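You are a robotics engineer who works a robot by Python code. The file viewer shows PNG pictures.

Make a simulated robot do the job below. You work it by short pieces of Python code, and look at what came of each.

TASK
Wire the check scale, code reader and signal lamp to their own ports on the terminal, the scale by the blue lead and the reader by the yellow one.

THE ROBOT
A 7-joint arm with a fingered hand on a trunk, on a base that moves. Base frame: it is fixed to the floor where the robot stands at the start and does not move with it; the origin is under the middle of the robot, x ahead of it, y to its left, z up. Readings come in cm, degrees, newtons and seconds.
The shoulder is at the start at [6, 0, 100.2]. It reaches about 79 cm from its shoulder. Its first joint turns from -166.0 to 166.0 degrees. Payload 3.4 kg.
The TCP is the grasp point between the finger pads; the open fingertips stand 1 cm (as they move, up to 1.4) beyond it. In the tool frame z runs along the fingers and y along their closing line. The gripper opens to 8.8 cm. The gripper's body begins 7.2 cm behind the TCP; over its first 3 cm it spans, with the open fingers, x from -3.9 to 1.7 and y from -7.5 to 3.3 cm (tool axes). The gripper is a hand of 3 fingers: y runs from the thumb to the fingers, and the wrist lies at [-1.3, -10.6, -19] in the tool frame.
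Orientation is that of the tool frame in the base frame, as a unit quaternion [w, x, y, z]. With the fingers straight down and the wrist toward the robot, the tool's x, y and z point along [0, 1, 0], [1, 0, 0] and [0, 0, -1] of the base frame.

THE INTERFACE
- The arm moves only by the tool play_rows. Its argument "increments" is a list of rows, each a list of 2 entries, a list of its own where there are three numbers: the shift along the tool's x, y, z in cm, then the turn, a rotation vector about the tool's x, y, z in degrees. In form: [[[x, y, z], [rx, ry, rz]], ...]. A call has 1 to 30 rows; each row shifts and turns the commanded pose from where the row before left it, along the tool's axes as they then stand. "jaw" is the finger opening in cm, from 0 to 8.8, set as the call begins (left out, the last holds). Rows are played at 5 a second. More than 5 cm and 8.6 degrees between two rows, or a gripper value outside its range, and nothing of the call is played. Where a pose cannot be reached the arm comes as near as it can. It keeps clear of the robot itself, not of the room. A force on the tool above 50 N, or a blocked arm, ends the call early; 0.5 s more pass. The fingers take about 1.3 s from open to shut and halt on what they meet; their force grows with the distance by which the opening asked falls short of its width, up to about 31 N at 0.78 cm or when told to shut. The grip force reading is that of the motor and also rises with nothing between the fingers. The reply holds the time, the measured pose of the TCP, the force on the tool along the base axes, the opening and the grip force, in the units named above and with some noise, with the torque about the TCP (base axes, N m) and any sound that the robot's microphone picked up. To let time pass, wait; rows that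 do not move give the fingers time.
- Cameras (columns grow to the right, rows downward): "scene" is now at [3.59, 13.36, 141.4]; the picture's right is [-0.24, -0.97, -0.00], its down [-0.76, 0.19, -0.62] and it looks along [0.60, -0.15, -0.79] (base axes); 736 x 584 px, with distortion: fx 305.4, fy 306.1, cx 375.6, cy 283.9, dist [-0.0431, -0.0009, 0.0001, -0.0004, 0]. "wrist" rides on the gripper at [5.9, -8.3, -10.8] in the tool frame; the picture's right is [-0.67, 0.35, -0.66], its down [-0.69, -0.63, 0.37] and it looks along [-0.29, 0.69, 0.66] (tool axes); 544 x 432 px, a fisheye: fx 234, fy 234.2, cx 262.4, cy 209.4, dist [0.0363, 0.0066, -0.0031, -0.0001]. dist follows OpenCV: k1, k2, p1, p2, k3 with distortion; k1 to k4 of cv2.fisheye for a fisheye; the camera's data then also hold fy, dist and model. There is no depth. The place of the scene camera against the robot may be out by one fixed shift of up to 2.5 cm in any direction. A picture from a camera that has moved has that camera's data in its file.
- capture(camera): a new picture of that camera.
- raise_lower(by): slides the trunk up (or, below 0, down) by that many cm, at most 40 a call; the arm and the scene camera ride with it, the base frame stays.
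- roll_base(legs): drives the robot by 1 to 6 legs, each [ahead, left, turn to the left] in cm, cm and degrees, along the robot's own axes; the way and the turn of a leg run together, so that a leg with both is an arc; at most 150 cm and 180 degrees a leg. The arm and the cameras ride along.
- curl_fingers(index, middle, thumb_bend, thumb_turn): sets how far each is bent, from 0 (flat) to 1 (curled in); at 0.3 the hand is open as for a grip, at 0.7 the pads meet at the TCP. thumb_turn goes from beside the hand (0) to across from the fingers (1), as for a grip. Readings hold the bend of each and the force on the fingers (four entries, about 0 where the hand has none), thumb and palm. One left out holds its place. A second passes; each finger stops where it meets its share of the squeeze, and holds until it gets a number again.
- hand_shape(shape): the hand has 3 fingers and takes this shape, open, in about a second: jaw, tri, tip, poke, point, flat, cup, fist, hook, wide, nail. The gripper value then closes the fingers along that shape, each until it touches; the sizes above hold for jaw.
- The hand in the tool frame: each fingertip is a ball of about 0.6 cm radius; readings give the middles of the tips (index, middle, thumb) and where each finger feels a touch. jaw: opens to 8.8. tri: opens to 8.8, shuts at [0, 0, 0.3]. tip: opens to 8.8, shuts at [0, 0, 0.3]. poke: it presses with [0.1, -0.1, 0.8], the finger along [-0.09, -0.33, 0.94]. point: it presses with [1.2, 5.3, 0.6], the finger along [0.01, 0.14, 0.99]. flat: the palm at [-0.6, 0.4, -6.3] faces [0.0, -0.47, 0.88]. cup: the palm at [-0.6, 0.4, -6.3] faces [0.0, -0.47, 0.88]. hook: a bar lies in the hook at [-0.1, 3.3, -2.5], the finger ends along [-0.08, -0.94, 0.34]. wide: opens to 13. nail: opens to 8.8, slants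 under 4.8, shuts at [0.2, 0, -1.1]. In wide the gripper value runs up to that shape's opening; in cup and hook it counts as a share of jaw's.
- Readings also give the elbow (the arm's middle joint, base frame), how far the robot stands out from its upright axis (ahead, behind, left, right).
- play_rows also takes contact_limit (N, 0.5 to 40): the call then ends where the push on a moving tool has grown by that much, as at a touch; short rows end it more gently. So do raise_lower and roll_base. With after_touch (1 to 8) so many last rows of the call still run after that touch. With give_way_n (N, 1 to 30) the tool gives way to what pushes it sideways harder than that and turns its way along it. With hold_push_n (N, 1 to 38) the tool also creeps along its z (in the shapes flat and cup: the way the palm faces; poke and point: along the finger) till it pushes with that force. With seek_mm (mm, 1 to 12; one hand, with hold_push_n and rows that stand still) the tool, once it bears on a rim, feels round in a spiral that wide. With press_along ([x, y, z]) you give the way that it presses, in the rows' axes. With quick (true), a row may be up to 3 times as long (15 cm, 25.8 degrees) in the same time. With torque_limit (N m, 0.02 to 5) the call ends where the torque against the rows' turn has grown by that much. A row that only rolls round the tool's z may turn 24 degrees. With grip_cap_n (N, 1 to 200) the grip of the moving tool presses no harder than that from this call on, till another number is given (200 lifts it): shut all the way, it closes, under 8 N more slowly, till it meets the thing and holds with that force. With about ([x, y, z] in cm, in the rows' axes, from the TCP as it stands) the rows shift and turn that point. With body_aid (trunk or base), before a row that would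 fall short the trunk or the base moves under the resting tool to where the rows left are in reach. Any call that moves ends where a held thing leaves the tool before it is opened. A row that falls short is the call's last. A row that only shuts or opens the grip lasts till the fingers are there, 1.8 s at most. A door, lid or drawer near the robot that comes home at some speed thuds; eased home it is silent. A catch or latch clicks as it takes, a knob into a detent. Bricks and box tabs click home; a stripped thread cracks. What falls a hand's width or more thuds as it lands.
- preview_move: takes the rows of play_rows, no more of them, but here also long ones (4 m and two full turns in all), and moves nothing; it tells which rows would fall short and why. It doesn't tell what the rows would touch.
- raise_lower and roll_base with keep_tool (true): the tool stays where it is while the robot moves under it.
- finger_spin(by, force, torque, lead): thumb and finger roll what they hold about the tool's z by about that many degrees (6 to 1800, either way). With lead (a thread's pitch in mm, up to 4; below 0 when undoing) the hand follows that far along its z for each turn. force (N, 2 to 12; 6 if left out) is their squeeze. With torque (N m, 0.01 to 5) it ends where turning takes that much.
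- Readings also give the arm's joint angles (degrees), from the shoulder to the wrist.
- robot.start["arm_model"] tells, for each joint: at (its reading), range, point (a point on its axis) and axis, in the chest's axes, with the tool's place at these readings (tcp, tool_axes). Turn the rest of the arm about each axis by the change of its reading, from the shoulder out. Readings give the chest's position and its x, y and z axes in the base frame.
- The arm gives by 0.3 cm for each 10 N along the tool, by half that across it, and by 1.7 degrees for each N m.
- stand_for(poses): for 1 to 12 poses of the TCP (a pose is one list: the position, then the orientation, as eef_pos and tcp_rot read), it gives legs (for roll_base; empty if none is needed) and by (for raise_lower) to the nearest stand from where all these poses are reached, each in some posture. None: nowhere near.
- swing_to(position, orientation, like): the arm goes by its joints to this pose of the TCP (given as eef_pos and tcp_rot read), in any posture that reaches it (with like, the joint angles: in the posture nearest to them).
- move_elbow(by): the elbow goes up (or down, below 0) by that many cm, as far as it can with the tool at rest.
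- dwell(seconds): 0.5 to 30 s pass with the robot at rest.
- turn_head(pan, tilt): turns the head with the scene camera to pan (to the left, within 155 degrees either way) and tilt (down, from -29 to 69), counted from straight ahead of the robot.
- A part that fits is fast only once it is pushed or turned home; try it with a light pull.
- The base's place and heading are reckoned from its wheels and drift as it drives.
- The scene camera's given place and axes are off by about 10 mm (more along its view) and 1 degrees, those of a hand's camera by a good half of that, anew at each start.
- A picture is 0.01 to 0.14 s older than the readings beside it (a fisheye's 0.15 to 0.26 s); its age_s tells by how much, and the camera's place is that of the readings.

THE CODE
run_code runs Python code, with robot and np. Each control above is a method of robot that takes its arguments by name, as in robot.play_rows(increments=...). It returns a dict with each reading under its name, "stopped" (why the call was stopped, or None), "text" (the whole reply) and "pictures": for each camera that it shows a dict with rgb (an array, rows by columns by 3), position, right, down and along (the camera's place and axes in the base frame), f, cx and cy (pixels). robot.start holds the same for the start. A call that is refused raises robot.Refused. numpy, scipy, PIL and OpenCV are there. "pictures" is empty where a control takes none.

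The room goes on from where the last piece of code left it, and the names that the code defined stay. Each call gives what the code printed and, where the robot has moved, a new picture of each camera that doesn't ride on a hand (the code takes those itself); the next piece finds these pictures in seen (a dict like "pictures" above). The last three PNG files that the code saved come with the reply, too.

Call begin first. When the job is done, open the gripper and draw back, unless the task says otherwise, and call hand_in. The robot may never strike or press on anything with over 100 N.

Request:
begin()

```text
The code runs in /workdir/runs/start0.
t: 0.0
eef_pos: [22.21, -33.54, 119.68]
tcp_rot: [0.0, 0.707, 0.707, 0.0]
ft_force: [-0.3, 0.4, -0.3]
torque: [0.04, -0.04, -0.01]
width: 8.76
gripper_force: 0.2
shape: jaw
bend: [0.3, 0.3, 0.3, 0.97]
finger forces: [0.1, 0.0, 0.0, 0.1, 0.1, 0.1]
fingertips: [[0.48, 4.88, 0.25], [-0.95, 5.01, 0.29], [-0.02, -5.0, 0.19]]
joint angles: [73.5, 8.1, -8.6, 63.2, 38.5, 100.0, -72.0]
elbow: [7.29, -6.94, 125.61]
trunk travel left (down, up): [-47.5, 11.5]
robot x, y, heading: [-0.29, 0.17, -0.2]
stands out: [28.6, 24.5, 23.8, 39.3]
chest position: [-0.12, 0.05, 100.29]
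chest axes: [[1.0, 0.0, 0.0008], [0.0, 1.0, 0.0], [-0.0008, 0.0, 1.0]]
head pan, tilt: [-14.1, 51.8]
at 0 s; pictures: scene
```

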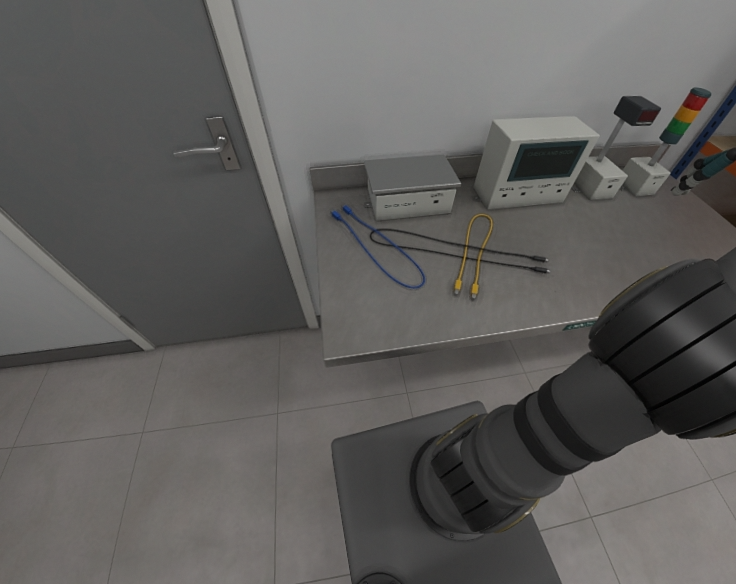

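```python
import numpy as np, cv2, json
from PIL import Image
s=robot.start
for k,v in s.items():
    if k not in('pictures','text'): print(k,v)
p=s['pictures']['scene']
print({k:v for k,v in p.items() if k!='rgb'})
im=Image.fromarray(p['rgb'])
im.crop((300,70,736,370)).resize((1744,1200),Image.LANCZOS).save('a.png')
```

```text
stopped None
t 0.0
eef_pos [22.21, -33.54, 119.68]
tcp_rot [0.0, 0.707, 0.707, 0.0]
ft_force [-0.3, 0.4, -0.3]
torque [0.04, -0.04, -0.01]
width 8.76
gripper_force 0.2
shape jaw
bend [0.3, 0.3, 0.3, 0.97]
finger forces [0.1, 0.0, 0.0, 0.1, 0.1, 0.1]
fingertips [[0.48, 4.88, 0.25], [-0.95, 5.01, 0.29], [-0.02, -5.0, 0.19]]
joint angles [73.5, 8.1, -8.6, 63.2, 38.5, 100.0, -72.0]
elbow [7.29, -6.94, 125.61]
trunk travel left (down, up) [-47.5, 11.5]
robot x, y, heading [-0.29, 0.17, -0.2]
stands out [28.6, 24.5, 23.8, 39.3]
chest position [-0.12, 0.05, 100.29]
chest axes [[1.0, 0.0, 0.0008], [0.0, 1.0, 0.0], [-0.0008, 0.0, 1.0]]
head pan, tilt [-14.1, 51.8]
arm_model {'at': [73.5, 8.12, -8.57, 63.2, 38.47, 99.98, -72.0], 'range': [[-164.0, 164.0], [-84.0, 118.0], [-147.0, 147.0], [2.0, 147.0], [-164.0, 164.0], [-115.0, 115.0], [-172.0, 172.0]], 'point': [[6.07, 0.0, -15.32], [6.08, 0.0, 0.03], [6.4, -1.06, 7.76], [7.61, -6.89, 25.33], [8.9, -15.1, 31.77], [11.84, -34.88, 38.56], [16.05, -34.88, 32.96]], 'axis': [[-0.0008, 0.0, -1.0], [0.9588, 0.2841, -0.0007], [0.0409, -0.1355, 0.9899], [0.99, 0.1394, -0.0218], [0.139, -0.9366, 0.3216], [0.76, 0.3091, 0.5718], [0.6012, -0.0001, -0.7991]], 'slides': [False, False, False, False, False, False, False], 'tcp': [22.42, -33.61, 19.57], 'tool_axes': [[0.0001, 1.0, 0.0], [1.0, -0.0001, -0.0007], [-0.0007, 0.0, -1.0]]}
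{'position': array([  3.59,  13.36, 141.4 ]), 'right': array([-2.437e-01, -9.698e-01, -2.000e-04]), 'down': array([-0.7621,  0.1916, -0.6185]), 'along': array([ 0.5999, -0.1506, -0.7858]), 'f': 305.4, 'cx': 375.6, 'cy': 283.9, 'fy': 306.1, 'dist': array([-0.0431, -0.0009,  0.0001, -0.0004,  0.    ]), 'model': 'radial', 'age_s': 0.028}
at 0 s; pictures: a.png
```

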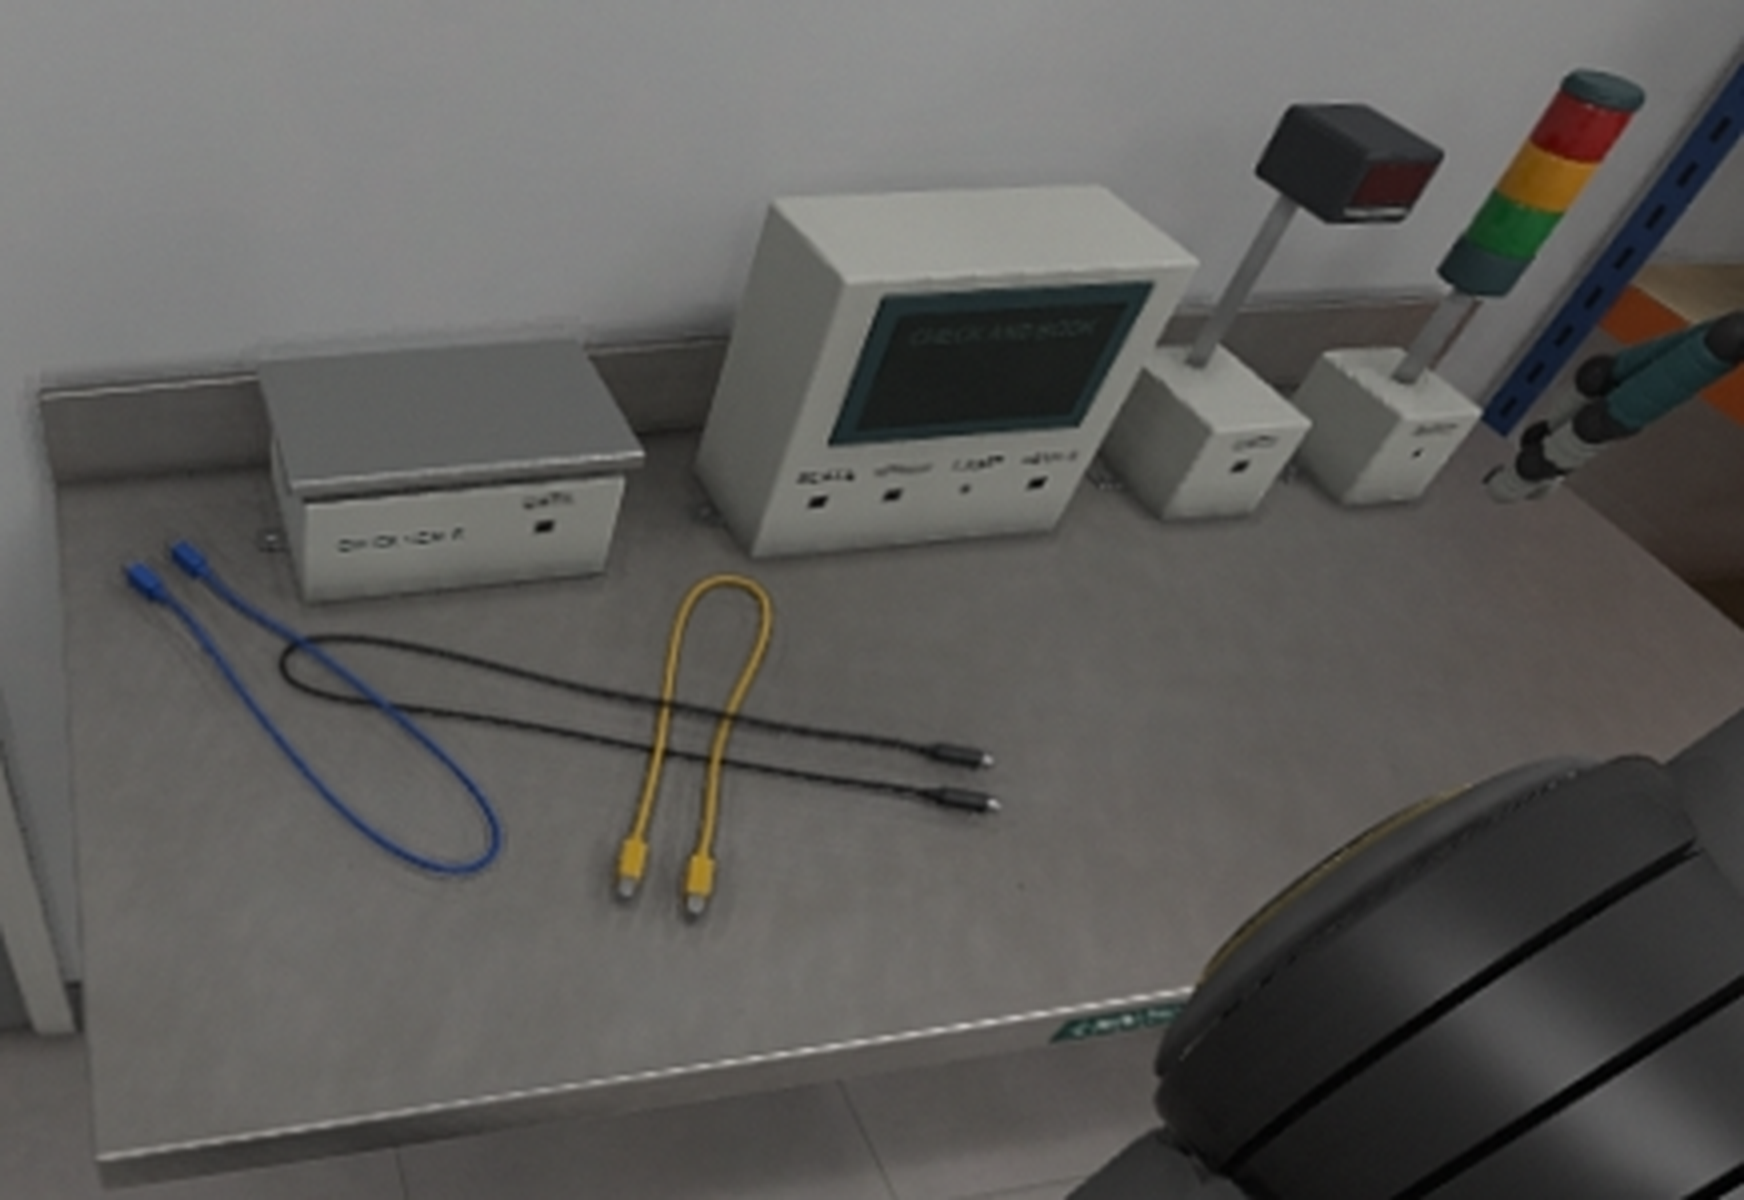

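```python
from scipy.spatial.transform import Rotation as Rot
import time, pickle
def q2R(q): return Rot.from_quat([q[1],q[2],q[3],q[0]]).as_matrix()
def R2q(R):
    q=Rot.from_matrix(R).as_quat(); return [float(q[3]),float(q[0]),float(q[1]),float(q[2])]
def camR(p): return np.array([p['right'],p['down'],p['along']],float).T
def K(p): return np.array([[p['f'],0,p['cx']],[0,p['fy'],p['cy']],[0,0,1.]])
def ray(p,u,v):
    pt=np.array([[[u,v]]],float)
    if p['model']=='radial': n=cv2.undistortPoints(pt,K(p),np.array(p['dist'],float))[0,0]
    else: n=cv2.fisheye.undistortPoints(pt,K(p),np.array(p['dist'],float)[:4])[0,0]
    d=camR(p)@np.array([n[0],n[1],1.]); return np.array(p['position'],float),d/np.linalg.norm(d)
def proj(p,X):
    X=np.atleast_2d(np.array(X,float)); c=(X-p['position'])@camR(p)
    if p['model']=='radial': uv=cv2.projectPoints(c,np.zeros(3),np.zeros(3),K(p),np.array(p['dist'],float))[0][:,0]
    else:
        r=np.hypot(c[:,0],c[:,1])+1e-12; th=np.arctan2(r,c[:,2]); k=p['dist']
        td=th*(1+k[0]*th**2+k[1]*th**4+k[2]*th**6+k[3]*th**8)
        uv=np.c_[p['f']*td*c[:,0]/r+p['cx'],p['fy']*td*c[:,1]/r+p['cy']]
    return uv
def onz(p,u,v,z):
    o,d=ray(p,u,v); return o+d*(z-o[2])/d[2]
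def tri(obs):
    A=np.zeros((3,3));b=np.zeros(3);rs=[]
    for p,u,v in obs:
        o,d=ray(p,u,v);M=np.eye(3)-np.outer(d,d);A+=M;b+=M@o;rs.append((o,M))
    X=np.linalg.solve(A,b);return X,[round(float(np.linalg.norm(M@(X-o))),2) for o,M in rs]
P={}
def cap(cam,name):
    r=robot.capture(camera=cam);p=r['pictures'][cam];p['r']={k:v for k,v in r.items() if k not in('pictures',)};P[name]=p;return p
def show(p,fn,box=None,sc=2,gain=1.0):
    a=np.clip(p['rgb'].astype(float)*gain,0,255).astype(np.uint8)
    im=Image.fromarray(a)
    if box: im=im.crop(box)
    im.resize((int(im.width*sc),int(im.height*sc)),Image.BICUBIC).save(fn)
P['s0']=robot.start['pictures']['scene']
p=cap('wrist','w0'); print({k:v for k,v in p.items() if k not in('rgb',)})
show(p,'a.png')
for z in (70,75,80,85,90):
    print(z,[onz(P['s0'],u,v,z).round(1) for u,v in [(324,360),(314,191),(488,209),(565,202),(590,318)]])
```

```text
{'position': array([ 14.03, -27.71, 130.48]), 'right': array([ 0.3478, -0.6707,  0.6552]), 'down': array([-0.6302, -0.6846, -0.3663]), 'along': array([ 0.6942, -0.2855, -0.6607]), 'f': 234.0, 'cx': 262.4, 'cy': 209.4, 'fy': 234.2, 'dist': array([ 0.0363,  0.0066, -0.0031, -0.0001]), 'model': 'fisheye', 'age_s': 0.201, 'r': {'stopped': None, 'text': 'taken', 'taken': ''}}
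70 [array([37.8, 18. , 70. ]), array([109.1,  11.9,  70. ]), array([ 82.3, -49.6,  70. ]), array([ 79.3, -81.3,  70. ]), array([ 31.7, -55.5,  70. ])]
75 [array([35.4, 17.7, 75. ]), array([101.7,  12. ,  75. ]), array([ 76.7, -45.2,  75. ]), array([ 74. , -74.7,  75. ]), array([ 29.8, -50.7,  75. ])]
80 [array([33. , 17.4, 80. ]), array([94.3, 12.1, 80. ]), array([ 71.2, -40.8,  80. ]), array([ 68.7, -68. ,  80. ]), array([ 27.8, -45.9,  80. ])]
85 [array([30.6, 17.1, 85. ]), array([86.9, 12.2, 85. ]), array([ 65.7, -36.4,  85. ]), array([ 63.4, -61.4,  85. ]), array([ 25.8, -41.1,  85. ])]
90 [array([28.3, 16.7, 90. ]), array([79.5, 12.3, 90. ]), array([ 60.2, -32. ,  90. ]), array([ 58.1, -54.8,  90. ]), array([ 23.9, -36.2,  90. ])]
at 0 s; pictures: a.png
```

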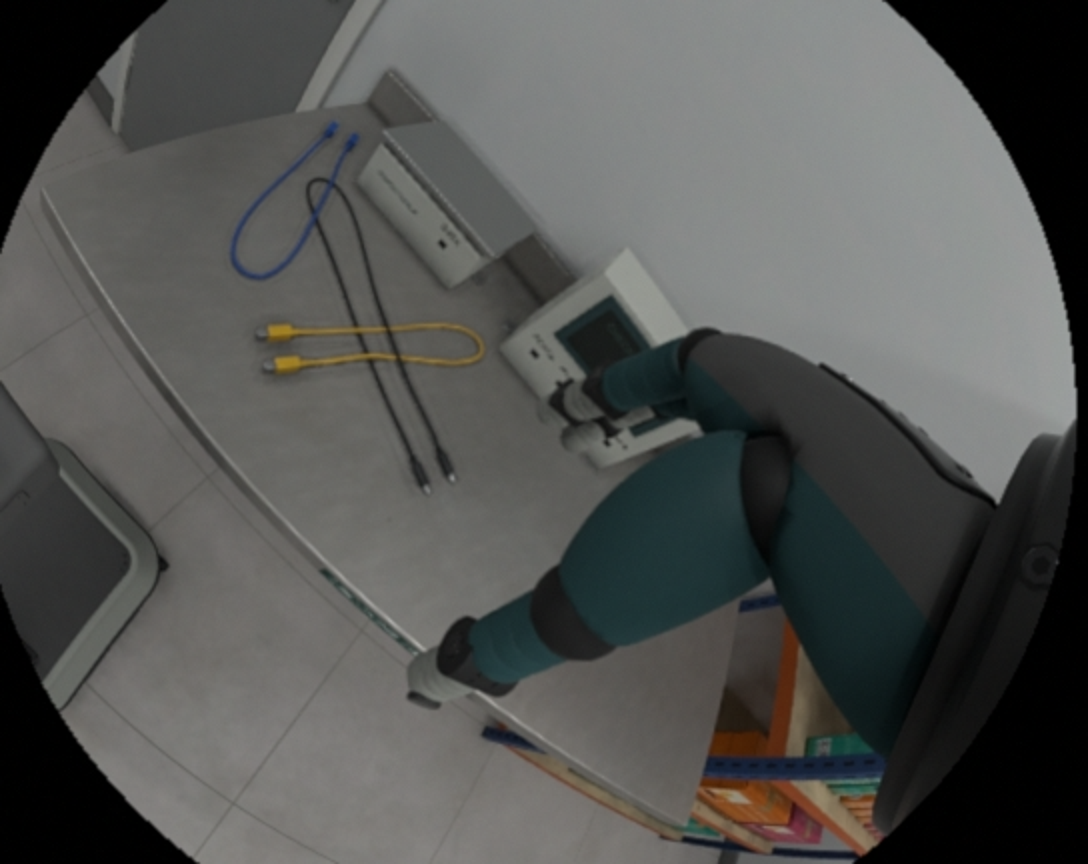

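```python
S=P['s0'];W=P['w0']
pr={'b1':((335.8,215),(331,130)),'b2':((347,209.5),(353,141)),'y1':((458,284.5),(280,332)),'y2':((475,289),(288,365)),'k1':((548,270.8),(427,488)),'k2':((546.5,260),(452,479)),'scale':((436,201.5),(442,244)),'tScale':((504.5,195.3),(534,353)),'corner':((324,359),(42,188))}
for k,(a,b) in pr.items():
    X,e=tri([(S,a[0]-.4,a[1]-.4),(W,b[0]/2-.25,b[1]/2-.25)]);print(k,X.round(1),e)
```

```text
b1 [75.7  7.4 84.7] [0.88, 0.88]
b2 [77.5  3.7 84.8] [1.01, 1.01]
y1 [ 42.7 -16.4  84.9] [0.64, 0.64]
y2 [ 40.5 -19.8  84.8] [0.63, 0.63]
k1 [ 41.8 -40.9  84.1] [0.65, 0.65]
k2 [ 45.3 -43.   83.8] [0.64, 0.64]
scale [ 69.3 -20.6  89.1] [0.92, 0.92]
tScale [ 67.5 -41.3  89. ] [0.91, 0.91]
corner [32.4 17.2 83.8] [0.74, 0.74]
at 0 s; pictures: none, as the robot has not moved
```

```python
AM=robot.start['arm_model']
last=dict(robot.start)
def upd(r):
    global last
    last={k:v for k,v in r.items() if k!='pictures'}; return r
def pose(): return np.array(last['eef_pos'],float),q2R(last['tcp_rot'])
def brief(r=None):
    r=r or last
    print({k:r.get(k) for k in('t','stopped','eef_pos','tcp_rot','ft_force','torque','width','gripper_force','joint angles','elbow')})
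def rows_to(p0,R0,p1,R1,step=4.0,ang=7.0):
    rv=Rot.from_matrix(R0.T@R1).as_rotvec(); n=int(max(1,np.ceil(np.linalg.norm(p1-p0)/step),np.ceil(np.degrees(np.linalg.norm(rv))/ang)))
    rows=[];R=R0.copy();dp=(p1-p0)/n;dR=Rot.from_rotvec(rv/n).as_matrix()
    for i in range(n):
        rows.append([[float(a) for a in R.T@dp],[float(a) for a in np.degrees(rv/n)]]);R=R@dR
    return rows
def goto(p1,R1=None,step=4.0,ang=7.0,**kw):
    p0,R0=pose();p1=np.array(p1,float);R1=R0 if R1 is None else R1
    rows=rows_to(p0,R0,p1,R1,step,ang)
    for i in range(0,len(rows),30):
        r=upd(robot.play_rows(increments=rows[i:i+30],**kw))
        if r['stopped']: print('STOP',r['stopped']);break
    p,R=pose();e=np.linalg.norm(p-p1);a=np.degrees(Rot.from_matrix(R.T@R1).magnitude())
    if e>0.4 or a>1.5: print('off by',(p-p1).round(2),round(a,1))
    return r
def prev(p1,R1=None):
    p0,R0=pose();R1=R0 if R1 is None else R1
    r=robot.preview_move(increments=rows_to(p0,R0,np.array(p1,float),R1,8,14));print(r['text']);return r
def Rz(a): return Rot.from_euler('z',a,degrees=True).as_matrix()
def Ry(a): return Rot.from_euler('y',a,degrees=True).as_matrix()
def Rx(a): return Rot.from_euler('x',a,degrees=True).as_matrix()
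R_A=np.array([[1,0,0],[0,-1,0],[0,0,-1.]]).T  # tool x ahead, z down
R_0=q2R([0,.7071,.7071,0])
def G(yaw,tilt,roll=0): return Rz(yaw)@Rx(roll)@Ry(-tilt)@R_A
def fk(q):
    T=np.eye(4);pts=[]
    for i in range(7):
        a=np.array(AM['axis'][i]);a/=np.linalg.norm(a);c=np.array(AM['point'][i])
        pts.append((T@np.r_[c,1])[:3])
        M=np.eye(4);M[:3,:3]=Rot.from_rotvec(a*np.radians(q[i]-AM['at'][i])).as_matrix();M[:3,3]=c-M[:3,:3]@c;T=T@M
    return (T@np.r_[AM['tcp'],1])[:3],T[:3,:3]@np.array(AM['tool_axes']).T,np.array(pts)
_c=cap
def cap(cam,name):
    r=robot.capture(camera=cam);p=r['pictures'][cam];p['r']=dict(last);P[name]=p;return p
P['w0']['r']=dict(last)
print(fk([0]*7))
print(G(0,30))
prev([40,-25,108],R_0)
prev([40,-25,108],G(-6,30))
```

```text
(array([ 9.11184438,  1.25912168, 78.66300835]), array([[-7.49047814e-05, -7.98198428e-01,  6.02395020e-01],
       [ 1.00000000e+00, -9.48976215e-05, -1.46827545e-06],
       [ 5.82819273e-05,  6.02395020e-01,  7.98198428e-01]]), array([[ 6.07000000e+00,  0.00000000e+00, -1.53200000e+01],
       [ 6.08163244e+00, -2.18610830e-03,  2.99986940e-02],
       [ 6.09040033e+00, -2.45039670e-03,  7.83889254e+00],
       [ 9.53125491e+00, -1.42575662e-03,  2.60684953e+01],
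       [ 6.11297972e+00, -9.82130245e-03,  3.60111874e+01],
       [ 6.13343664e+00, -8.03420803e-03,  5.71297971e+01],
       [ 6.14046180e+00, -1.08912203e-02,  6.41357976e+01]]))
[[ 0.8660254  0.         0.5      ]
 [ 0.        -1.         0.       ]
 [ 0.5        0.        -0.8660254]]
every row is in reach
fingertips at the last pose, as now bent (base frame): [[45.0, -24.6, 107.9], [45.1, -26.0, 107.8], [35.1, -25.1, 108.0]]
every row is in reach
fingertips at the last pose, as now bent (base frame): [[40.1, -30.0, 108.2], [38.9, -30.0, 107.4], [40.7, -20.1, 108.0]]
at 0 s; pictures: scene
```

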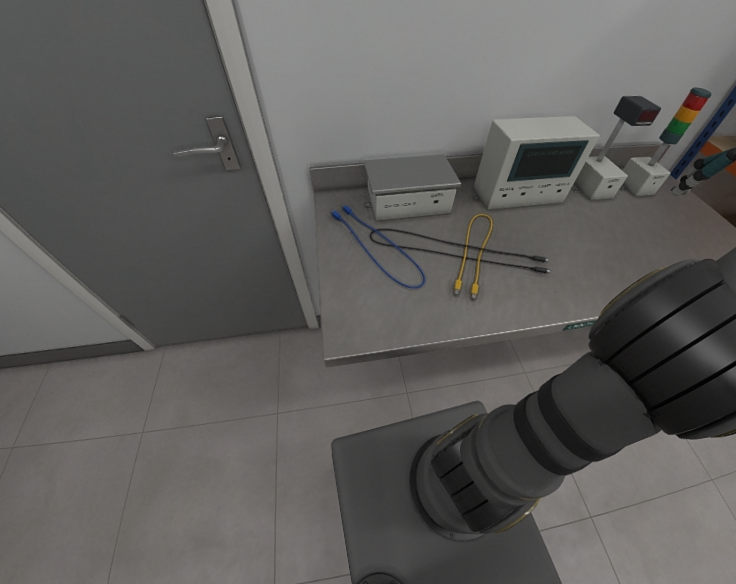

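```python
goto([42,-26,104],R_0);brief()
show(cap('wrist','w1'),'a.png',gain=1.3)
goto([40,-25,91],R_0);brief()
show(cap('wrist','w2'),'b.png',gain=1.3)
```

```text
{'t': 2.0, 'stopped': None, 'eef_pos': [42.09, -26.06, 104.02], 'tcp_rot': [0.0, 0.708, 0.706, 0.0], 'ft_force': [0.0, 0.7, 0.2], 'torque': [-0.04, -0.01, 0.0], 'width': 8.77, 'gripper_force': 0.0, 'joint angles': [52.3, 6.4, 6.0, 94.8, 31.0, 55.7, -58.9], 'elbow': [9.81, -4.73, 125.7]}
{'t': 3.7, 'stopped': None, 'eef_pos': [40.12, -25.05, 90.98], 'tcp_rot': [0.0, 0.707, 0.707, 0.001], 'ft_force': [-1.0, 0.2, 0.1], 'torque': [-0.01, 0.01, -0.01], 'width': 8.77, 'gripper_force': 0.1, 'joint angles': [54.2, 10.3, 6.4, 115.1, 45.4, 37.2, -80.9], 'elbow': [10.73, -6.44, 125.28]}
at 4 s; pictures: scene, a.png, b.png
```

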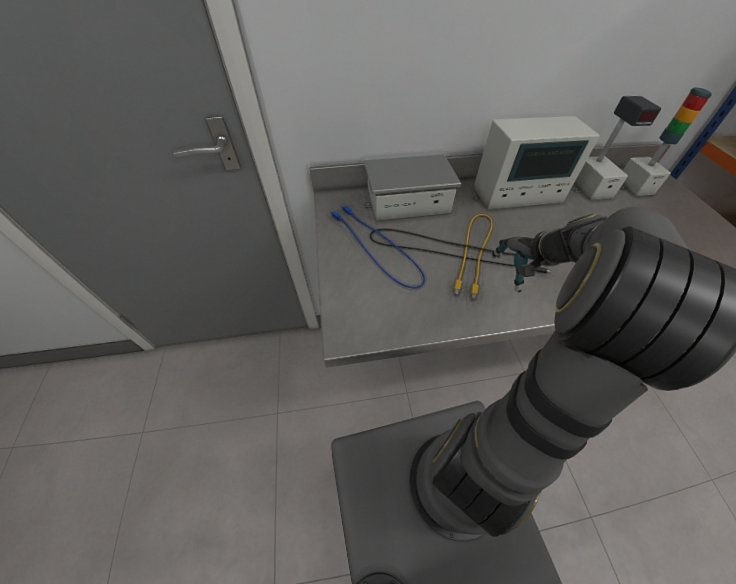

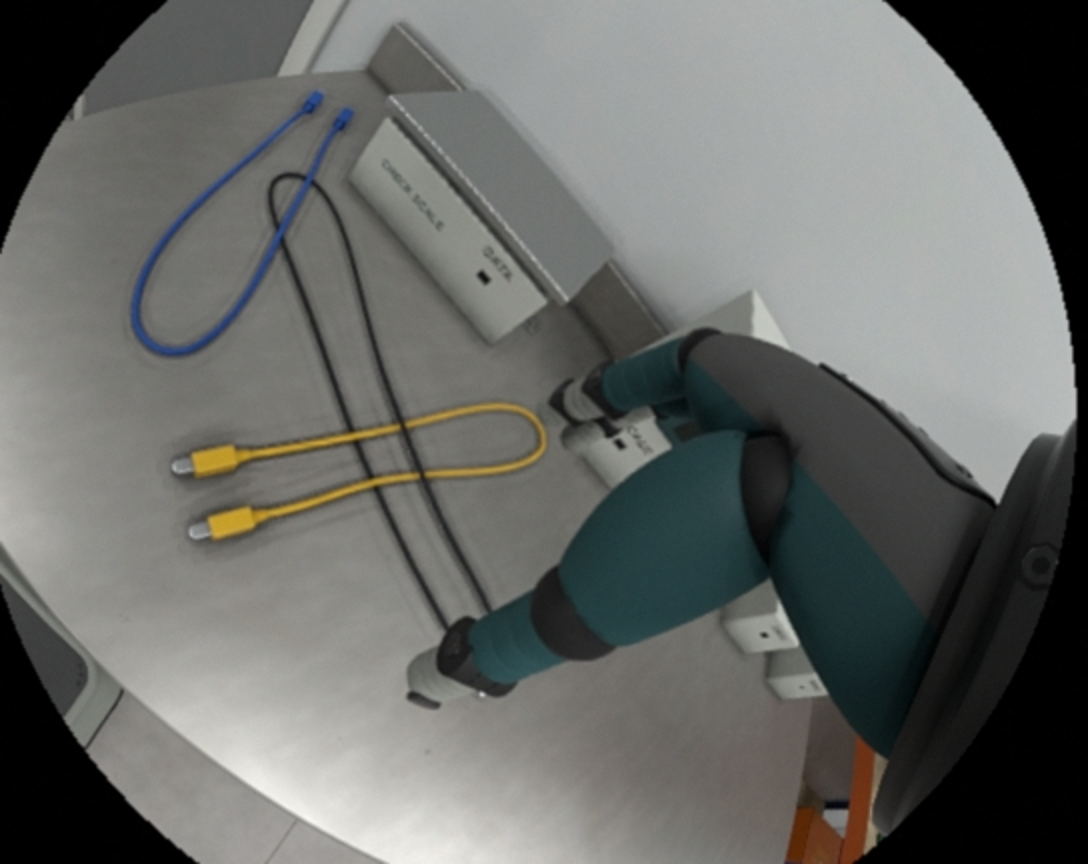

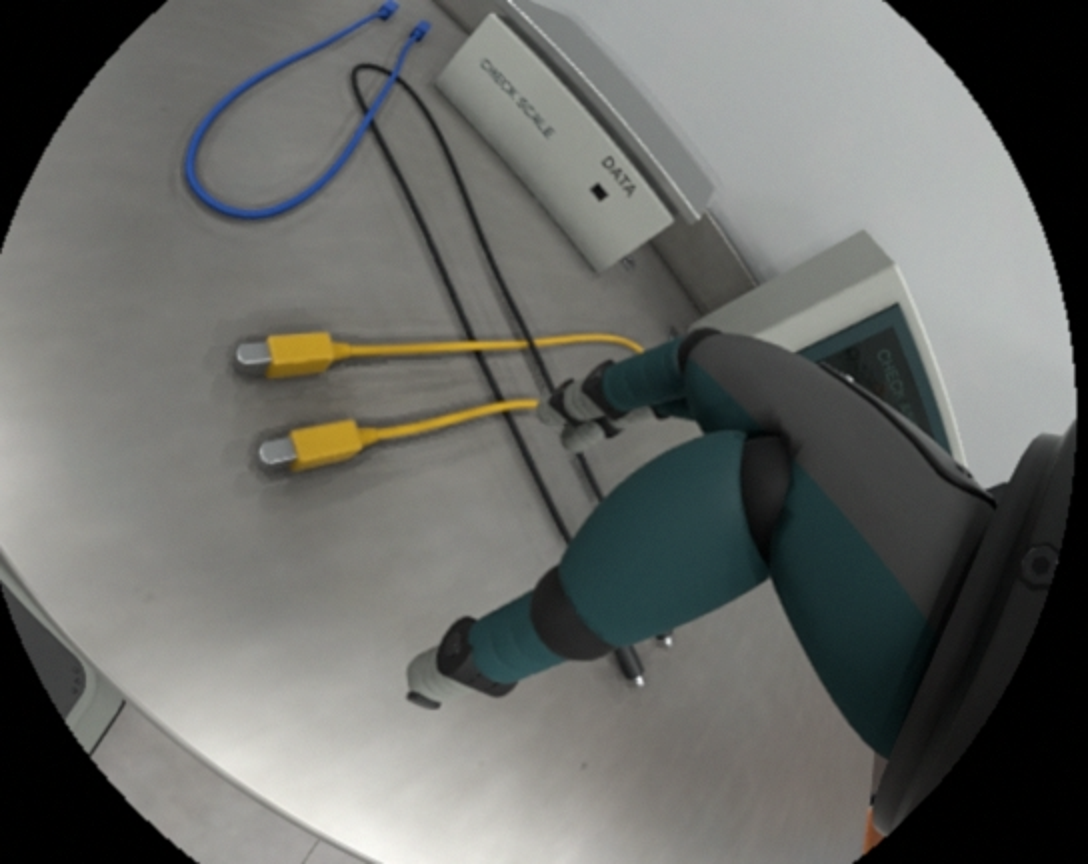

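```python
show(P['w2'],'a.png',(105,150,205,250),10,1.3)
show(P['w2'],'b.png',(210,140,330,240),9,1.3)
show(P['w1'],'c.png',(110,30,270,260),5,1.5)
```

```text
at 4 s; pictures: a.png, b.png, c.png
```

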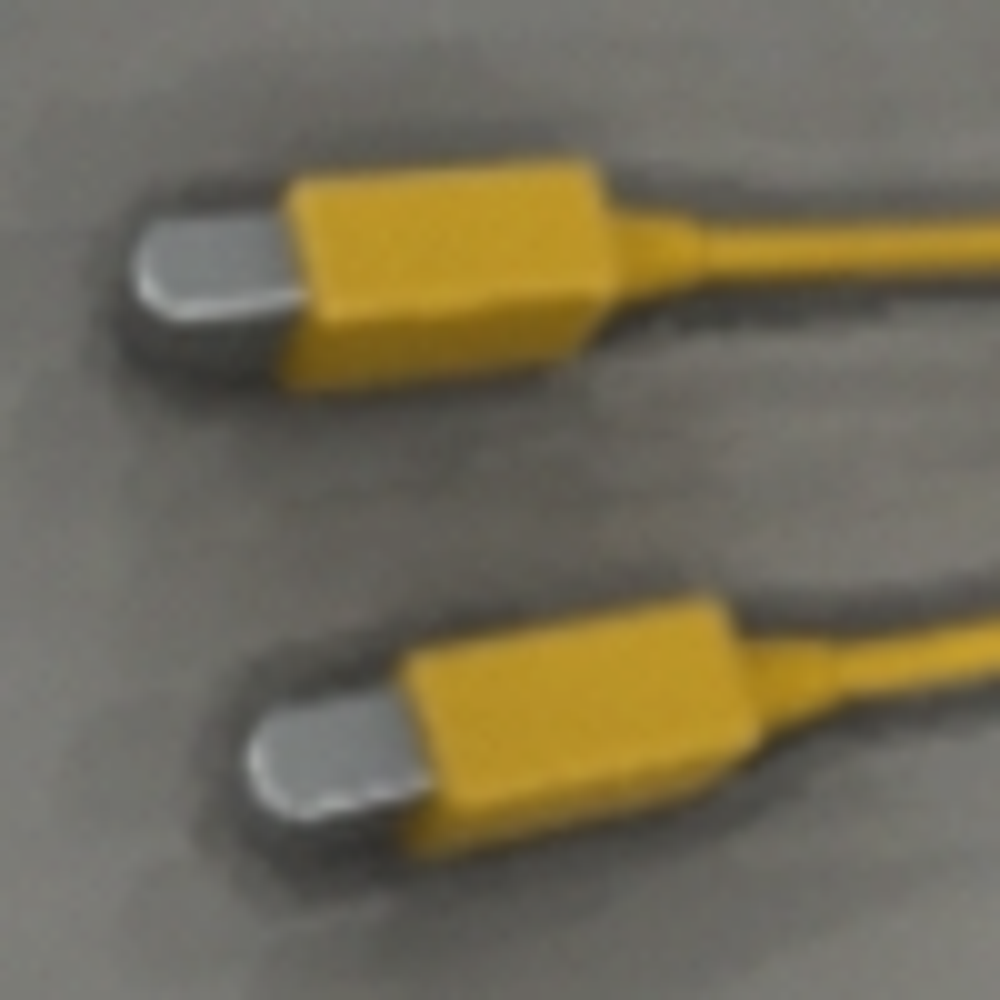

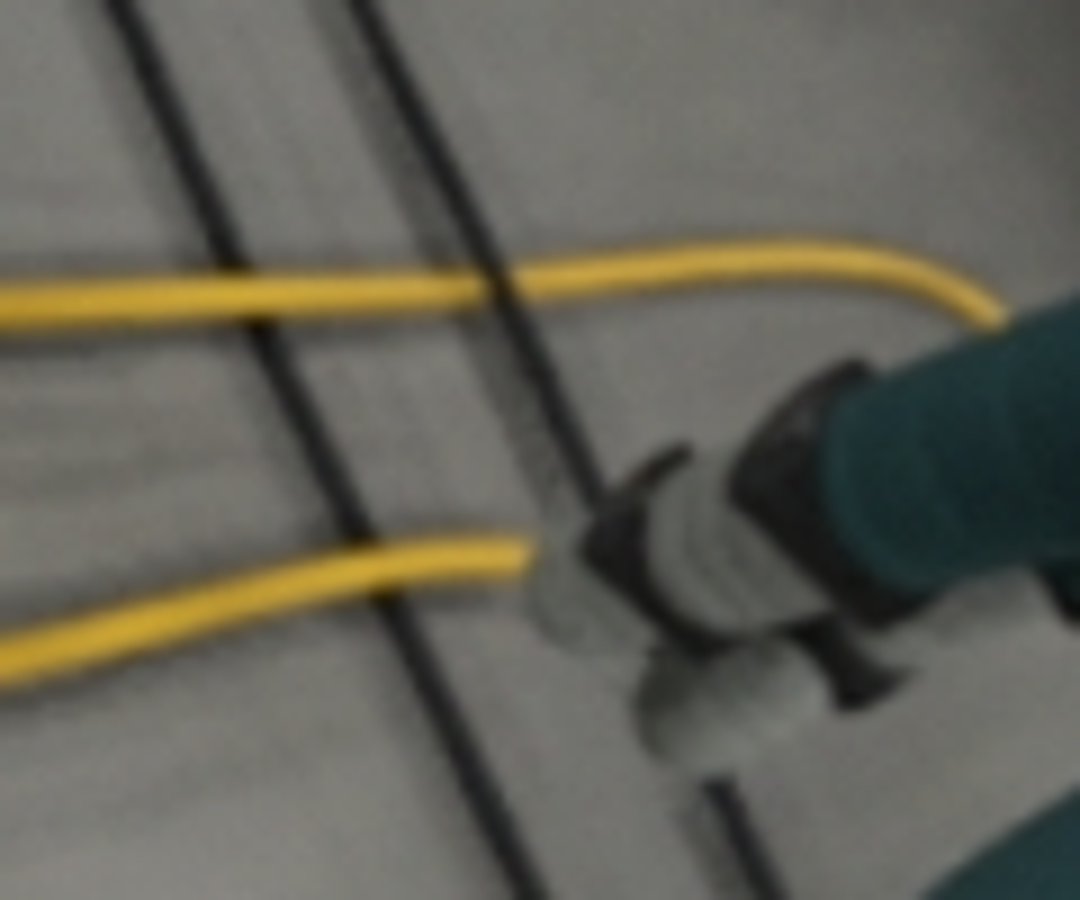

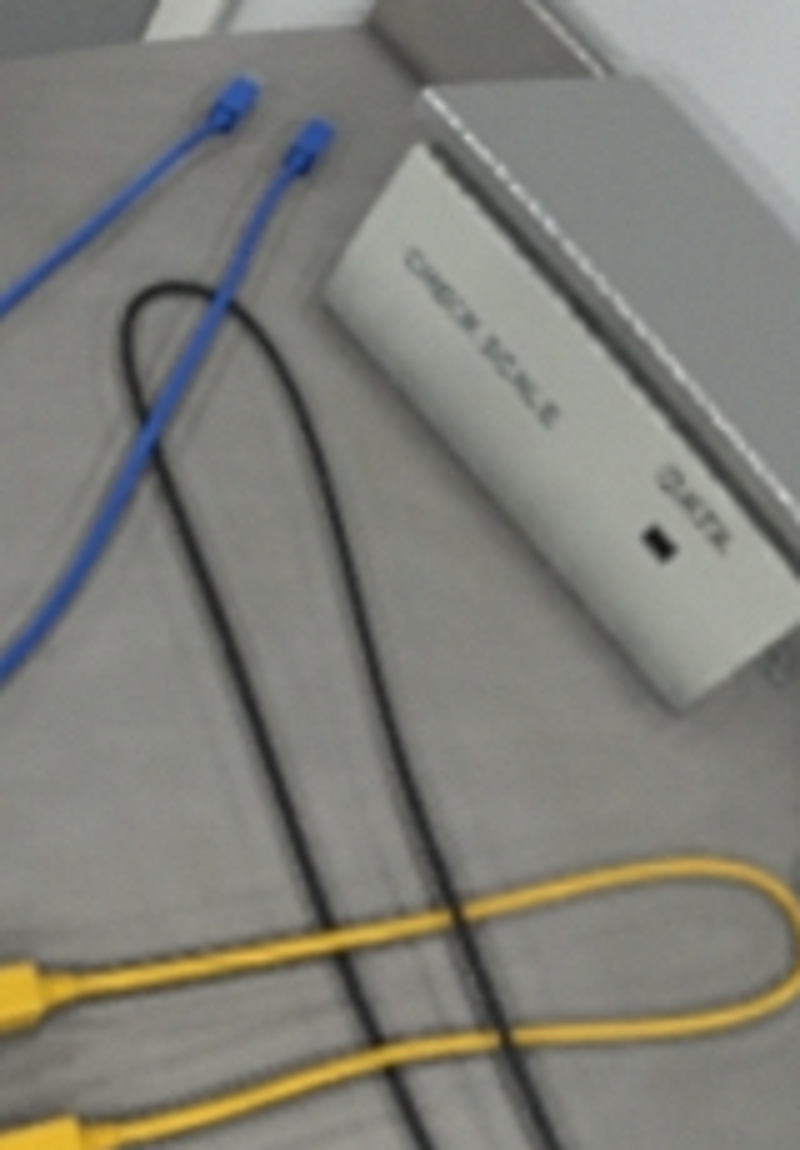

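```python
goto([46,-35,98],R_0)
goto([52,-52,92],R_0);brief()
show(cap('wrist','w3'),'a.png',gain=1.3)
goto([58,-44,89],R_0);brief()
show(cap('wrist','w4'),'b.png',gain=1.3)
goto([60,-24,90],R_0);brief()
show(cap('wrist','w5'),'c.png',gain=1.3)
```

```text
off by [-2.79  7.97  2.76] 0.2
{'t': 6.3, 'stopped': None, 'eef_pos': [49.21, -44.03, 94.76], 'tcp_rot': [-0.001, 0.707, 0.707, 0.001], 'ft_force': [0.0, 0.7, 0.8], 'torque': [0.01, 0.01, -0.01], 'width': 8.77, 'gripper_force': 0.0, 'joint angles': [54.2, 67.6, -0.1, 16.1, 30.5, 74.8, -56.7], 'elbow': [20.96, -20.83, 107.02]}
off by [-8.54 -0.08  5.71] 0.0
{'t': 6.7, 'stopped': None, 'eef_pos': [49.46, -44.08, 94.71], 'tcp_rot': [0.0, 0.707, 0.707, 0.0], 'ft_force': [0.2, 0.2, 0.2], 'torque': [0.0, 0.07, -0.03], 'width': 8.77, 'gripper_force': 0.1, 'joint angles': [54.0, 68.0, -0.1, 15.8, 30.5, 74.6, -56.6], 'elbow': [20.73, -20.58, 106.75]}
{'t': 8.7, 'stopped': None, 'eef_pos': [60.02, -23.97, 89.99], 'tcp_rot': [0.0, 0.707, 0.707, -0.001], 'ft_force': [0.7, 0.0, 0.6], 'torque': [0.0, 0.02, 0.03], 'width': 8.77, 'gripper_force': 0.1, 'joint angles': [30.8, 42.2, 1.1, 69.5, 27.6, 38.6, -47.4], 'elbow': [23.23, -10.23, 117.54]}
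at 9 s; pictures: scene, a.png, b.png, c.png
```

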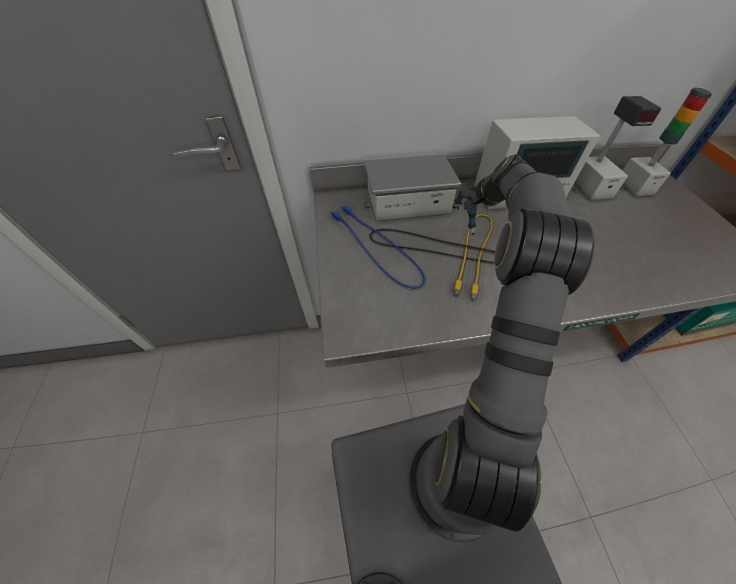

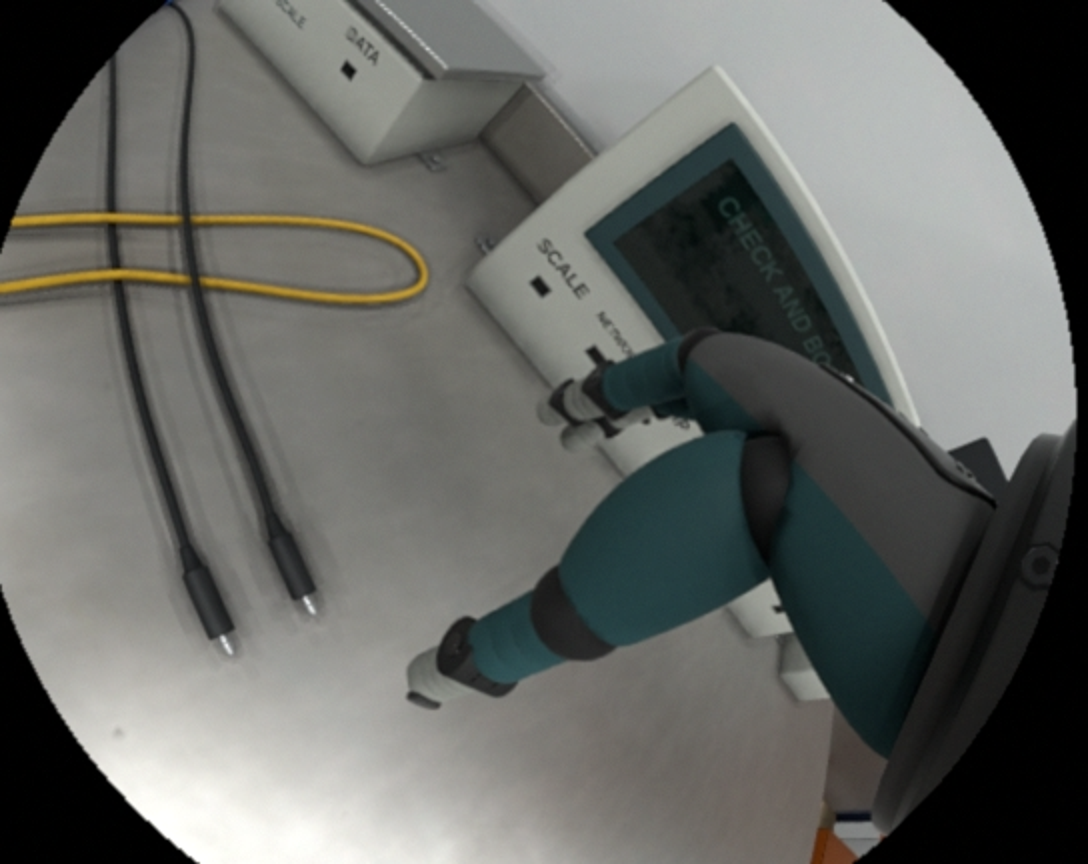

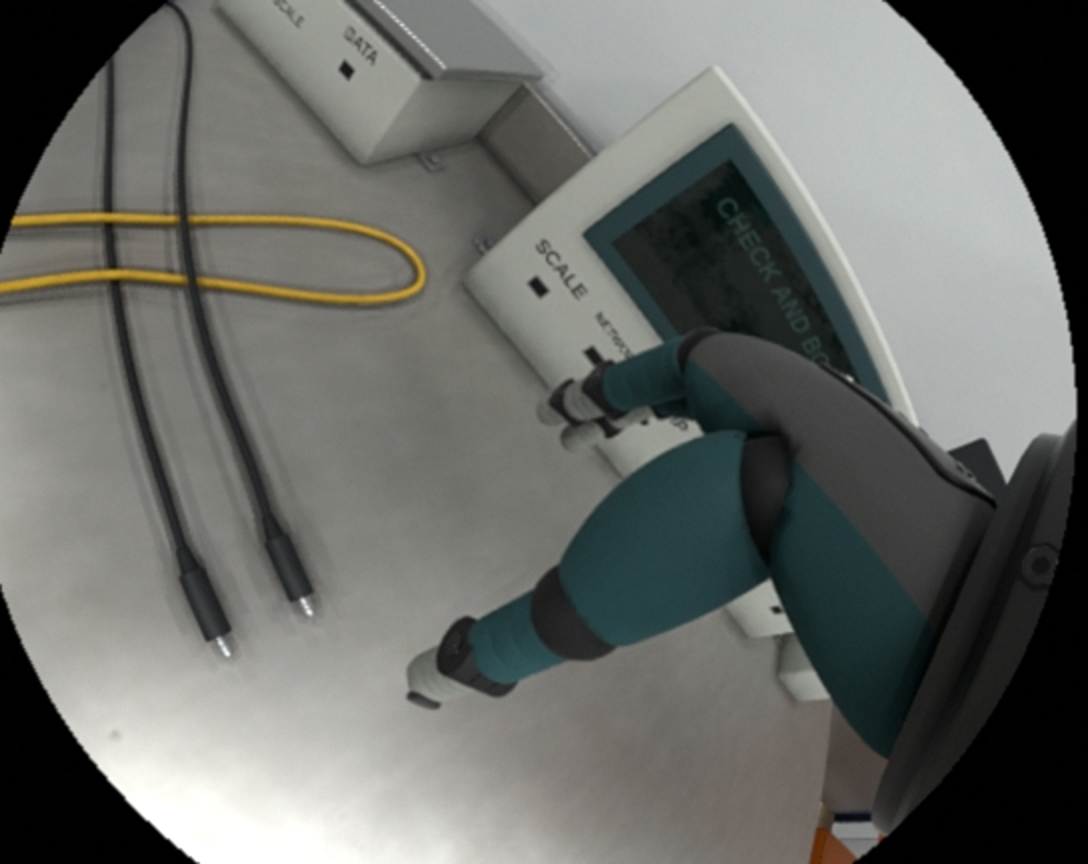

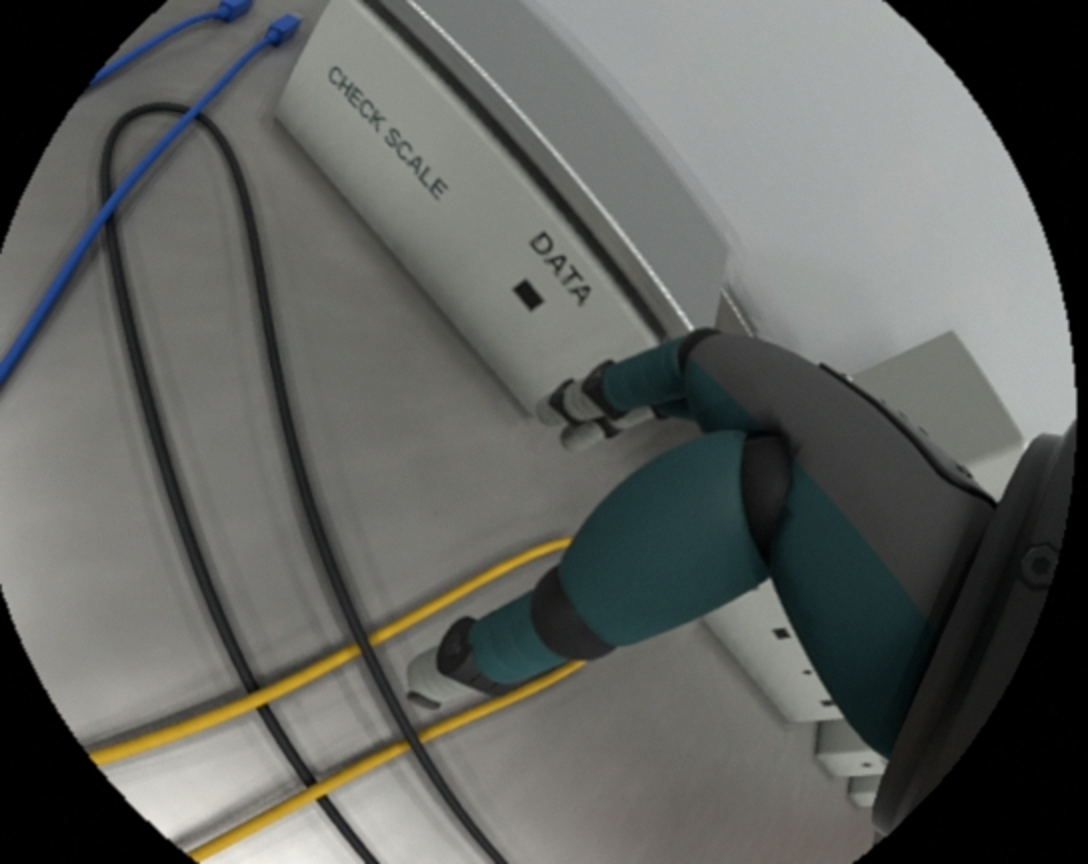

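```python
goto([50,-18,100],R_0)
goto([46,-10,104],G(-6,35));brief()
Z=[[0,0,0],[0,0,0]]
def jaw(w,n=4,**kw): return upd(robot.play_rows(increments=[Z]*n,jaw=w,**kw))
def fing(): print({k:last.get(k) for k in('shape','width','gripper_force','bend','finger forces','fingertips')}, {k:v for k,v in last.items() if 'touch' in k})
jaw(1.5,8);fing();show(cap('wrist','h_jaw'),'a.png',gain=1.3)
upd(robot.hand_shape(shape='tip'));fing()
jaw(3,8);fing()
jaw(1.5,6);fing();show(cap('wrist','h_tip'),'b.png',gain=1.3)
p=cap('scene','h_s');show(p,'c.png',(300,100,560,360),4,1.4)
```

```text
{'t': 13.5, 'stopped': None, 'eef_pos': [46.04, -9.95, 104.09], 'tcp_rot': [0.017, 0.953, -0.048, 0.299], 'ft_force': [0.5, 0.4, 0.6], 'torque': [0.03, 0.0, -0.01], 'width': 8.77, 'gripper_force': 0.1, 'joint angles': [50.5, -15.1, 47.7, 119.8, -40.0, 48.5, 128.1], 'elbow': [5.29, 5.1, 126.07]}
{'shape': 'jaw', 'width': 1.37, 'gripper_force': 0.0, 'bend': [0.63, 0.63, 0.64, 1.0], 'finger forces': [0.0, 0.1, 0.0, 0.1, 0.1, 0.0], 'fingertips': [[0.5, 1.29, 0.33], [-0.81, 1.4, 0.38], [-0.05, -1.42, 0.34]]} {}
{'shape': 'tip', 'width': 7.9, 'gripper_force': 0.0, 'bend': [0.33, 0.91, 0.34, 0.98], 'finger forces': [0.0, 0.1, 0.0, 0.1, 0.0, 0.0], 'fingertips': [[0.1, 4.68, 0.28], [-0.76, -0.22, -3.73], [-0.05, -4.93, 0.18]]} {}
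{'shape': 'tip', 'width': 3.07, 'gripper_force': 0.2, 'bend': [0.56, 0.93, 0.56, 1.0], 'finger forces': [0.0, 0.1, 0.0, 0.0, 0.0, 0.1], 'fingertips': [[0.03, 2.13, 0.28], [-0.82, -0.32, -3.87], [-0.02, -2.15, 0.15]]} {}
{'shape': 'tip', 'width': 1.3, 'gripper_force': 0.1, 'bend': [0.62, 0.93, 0.64, 1.0], 'finger forces': [0.0, 0.1, 0.1, 0.0, 0.0, 0.1], 'fingertips': [[0.06, 1.3, 0.39], [-0.82, -0.32, -3.87], [0.08, -1.38, 0.32]]} {}
at 22 s; pictures: scene, a.png, b.png, c.png
```

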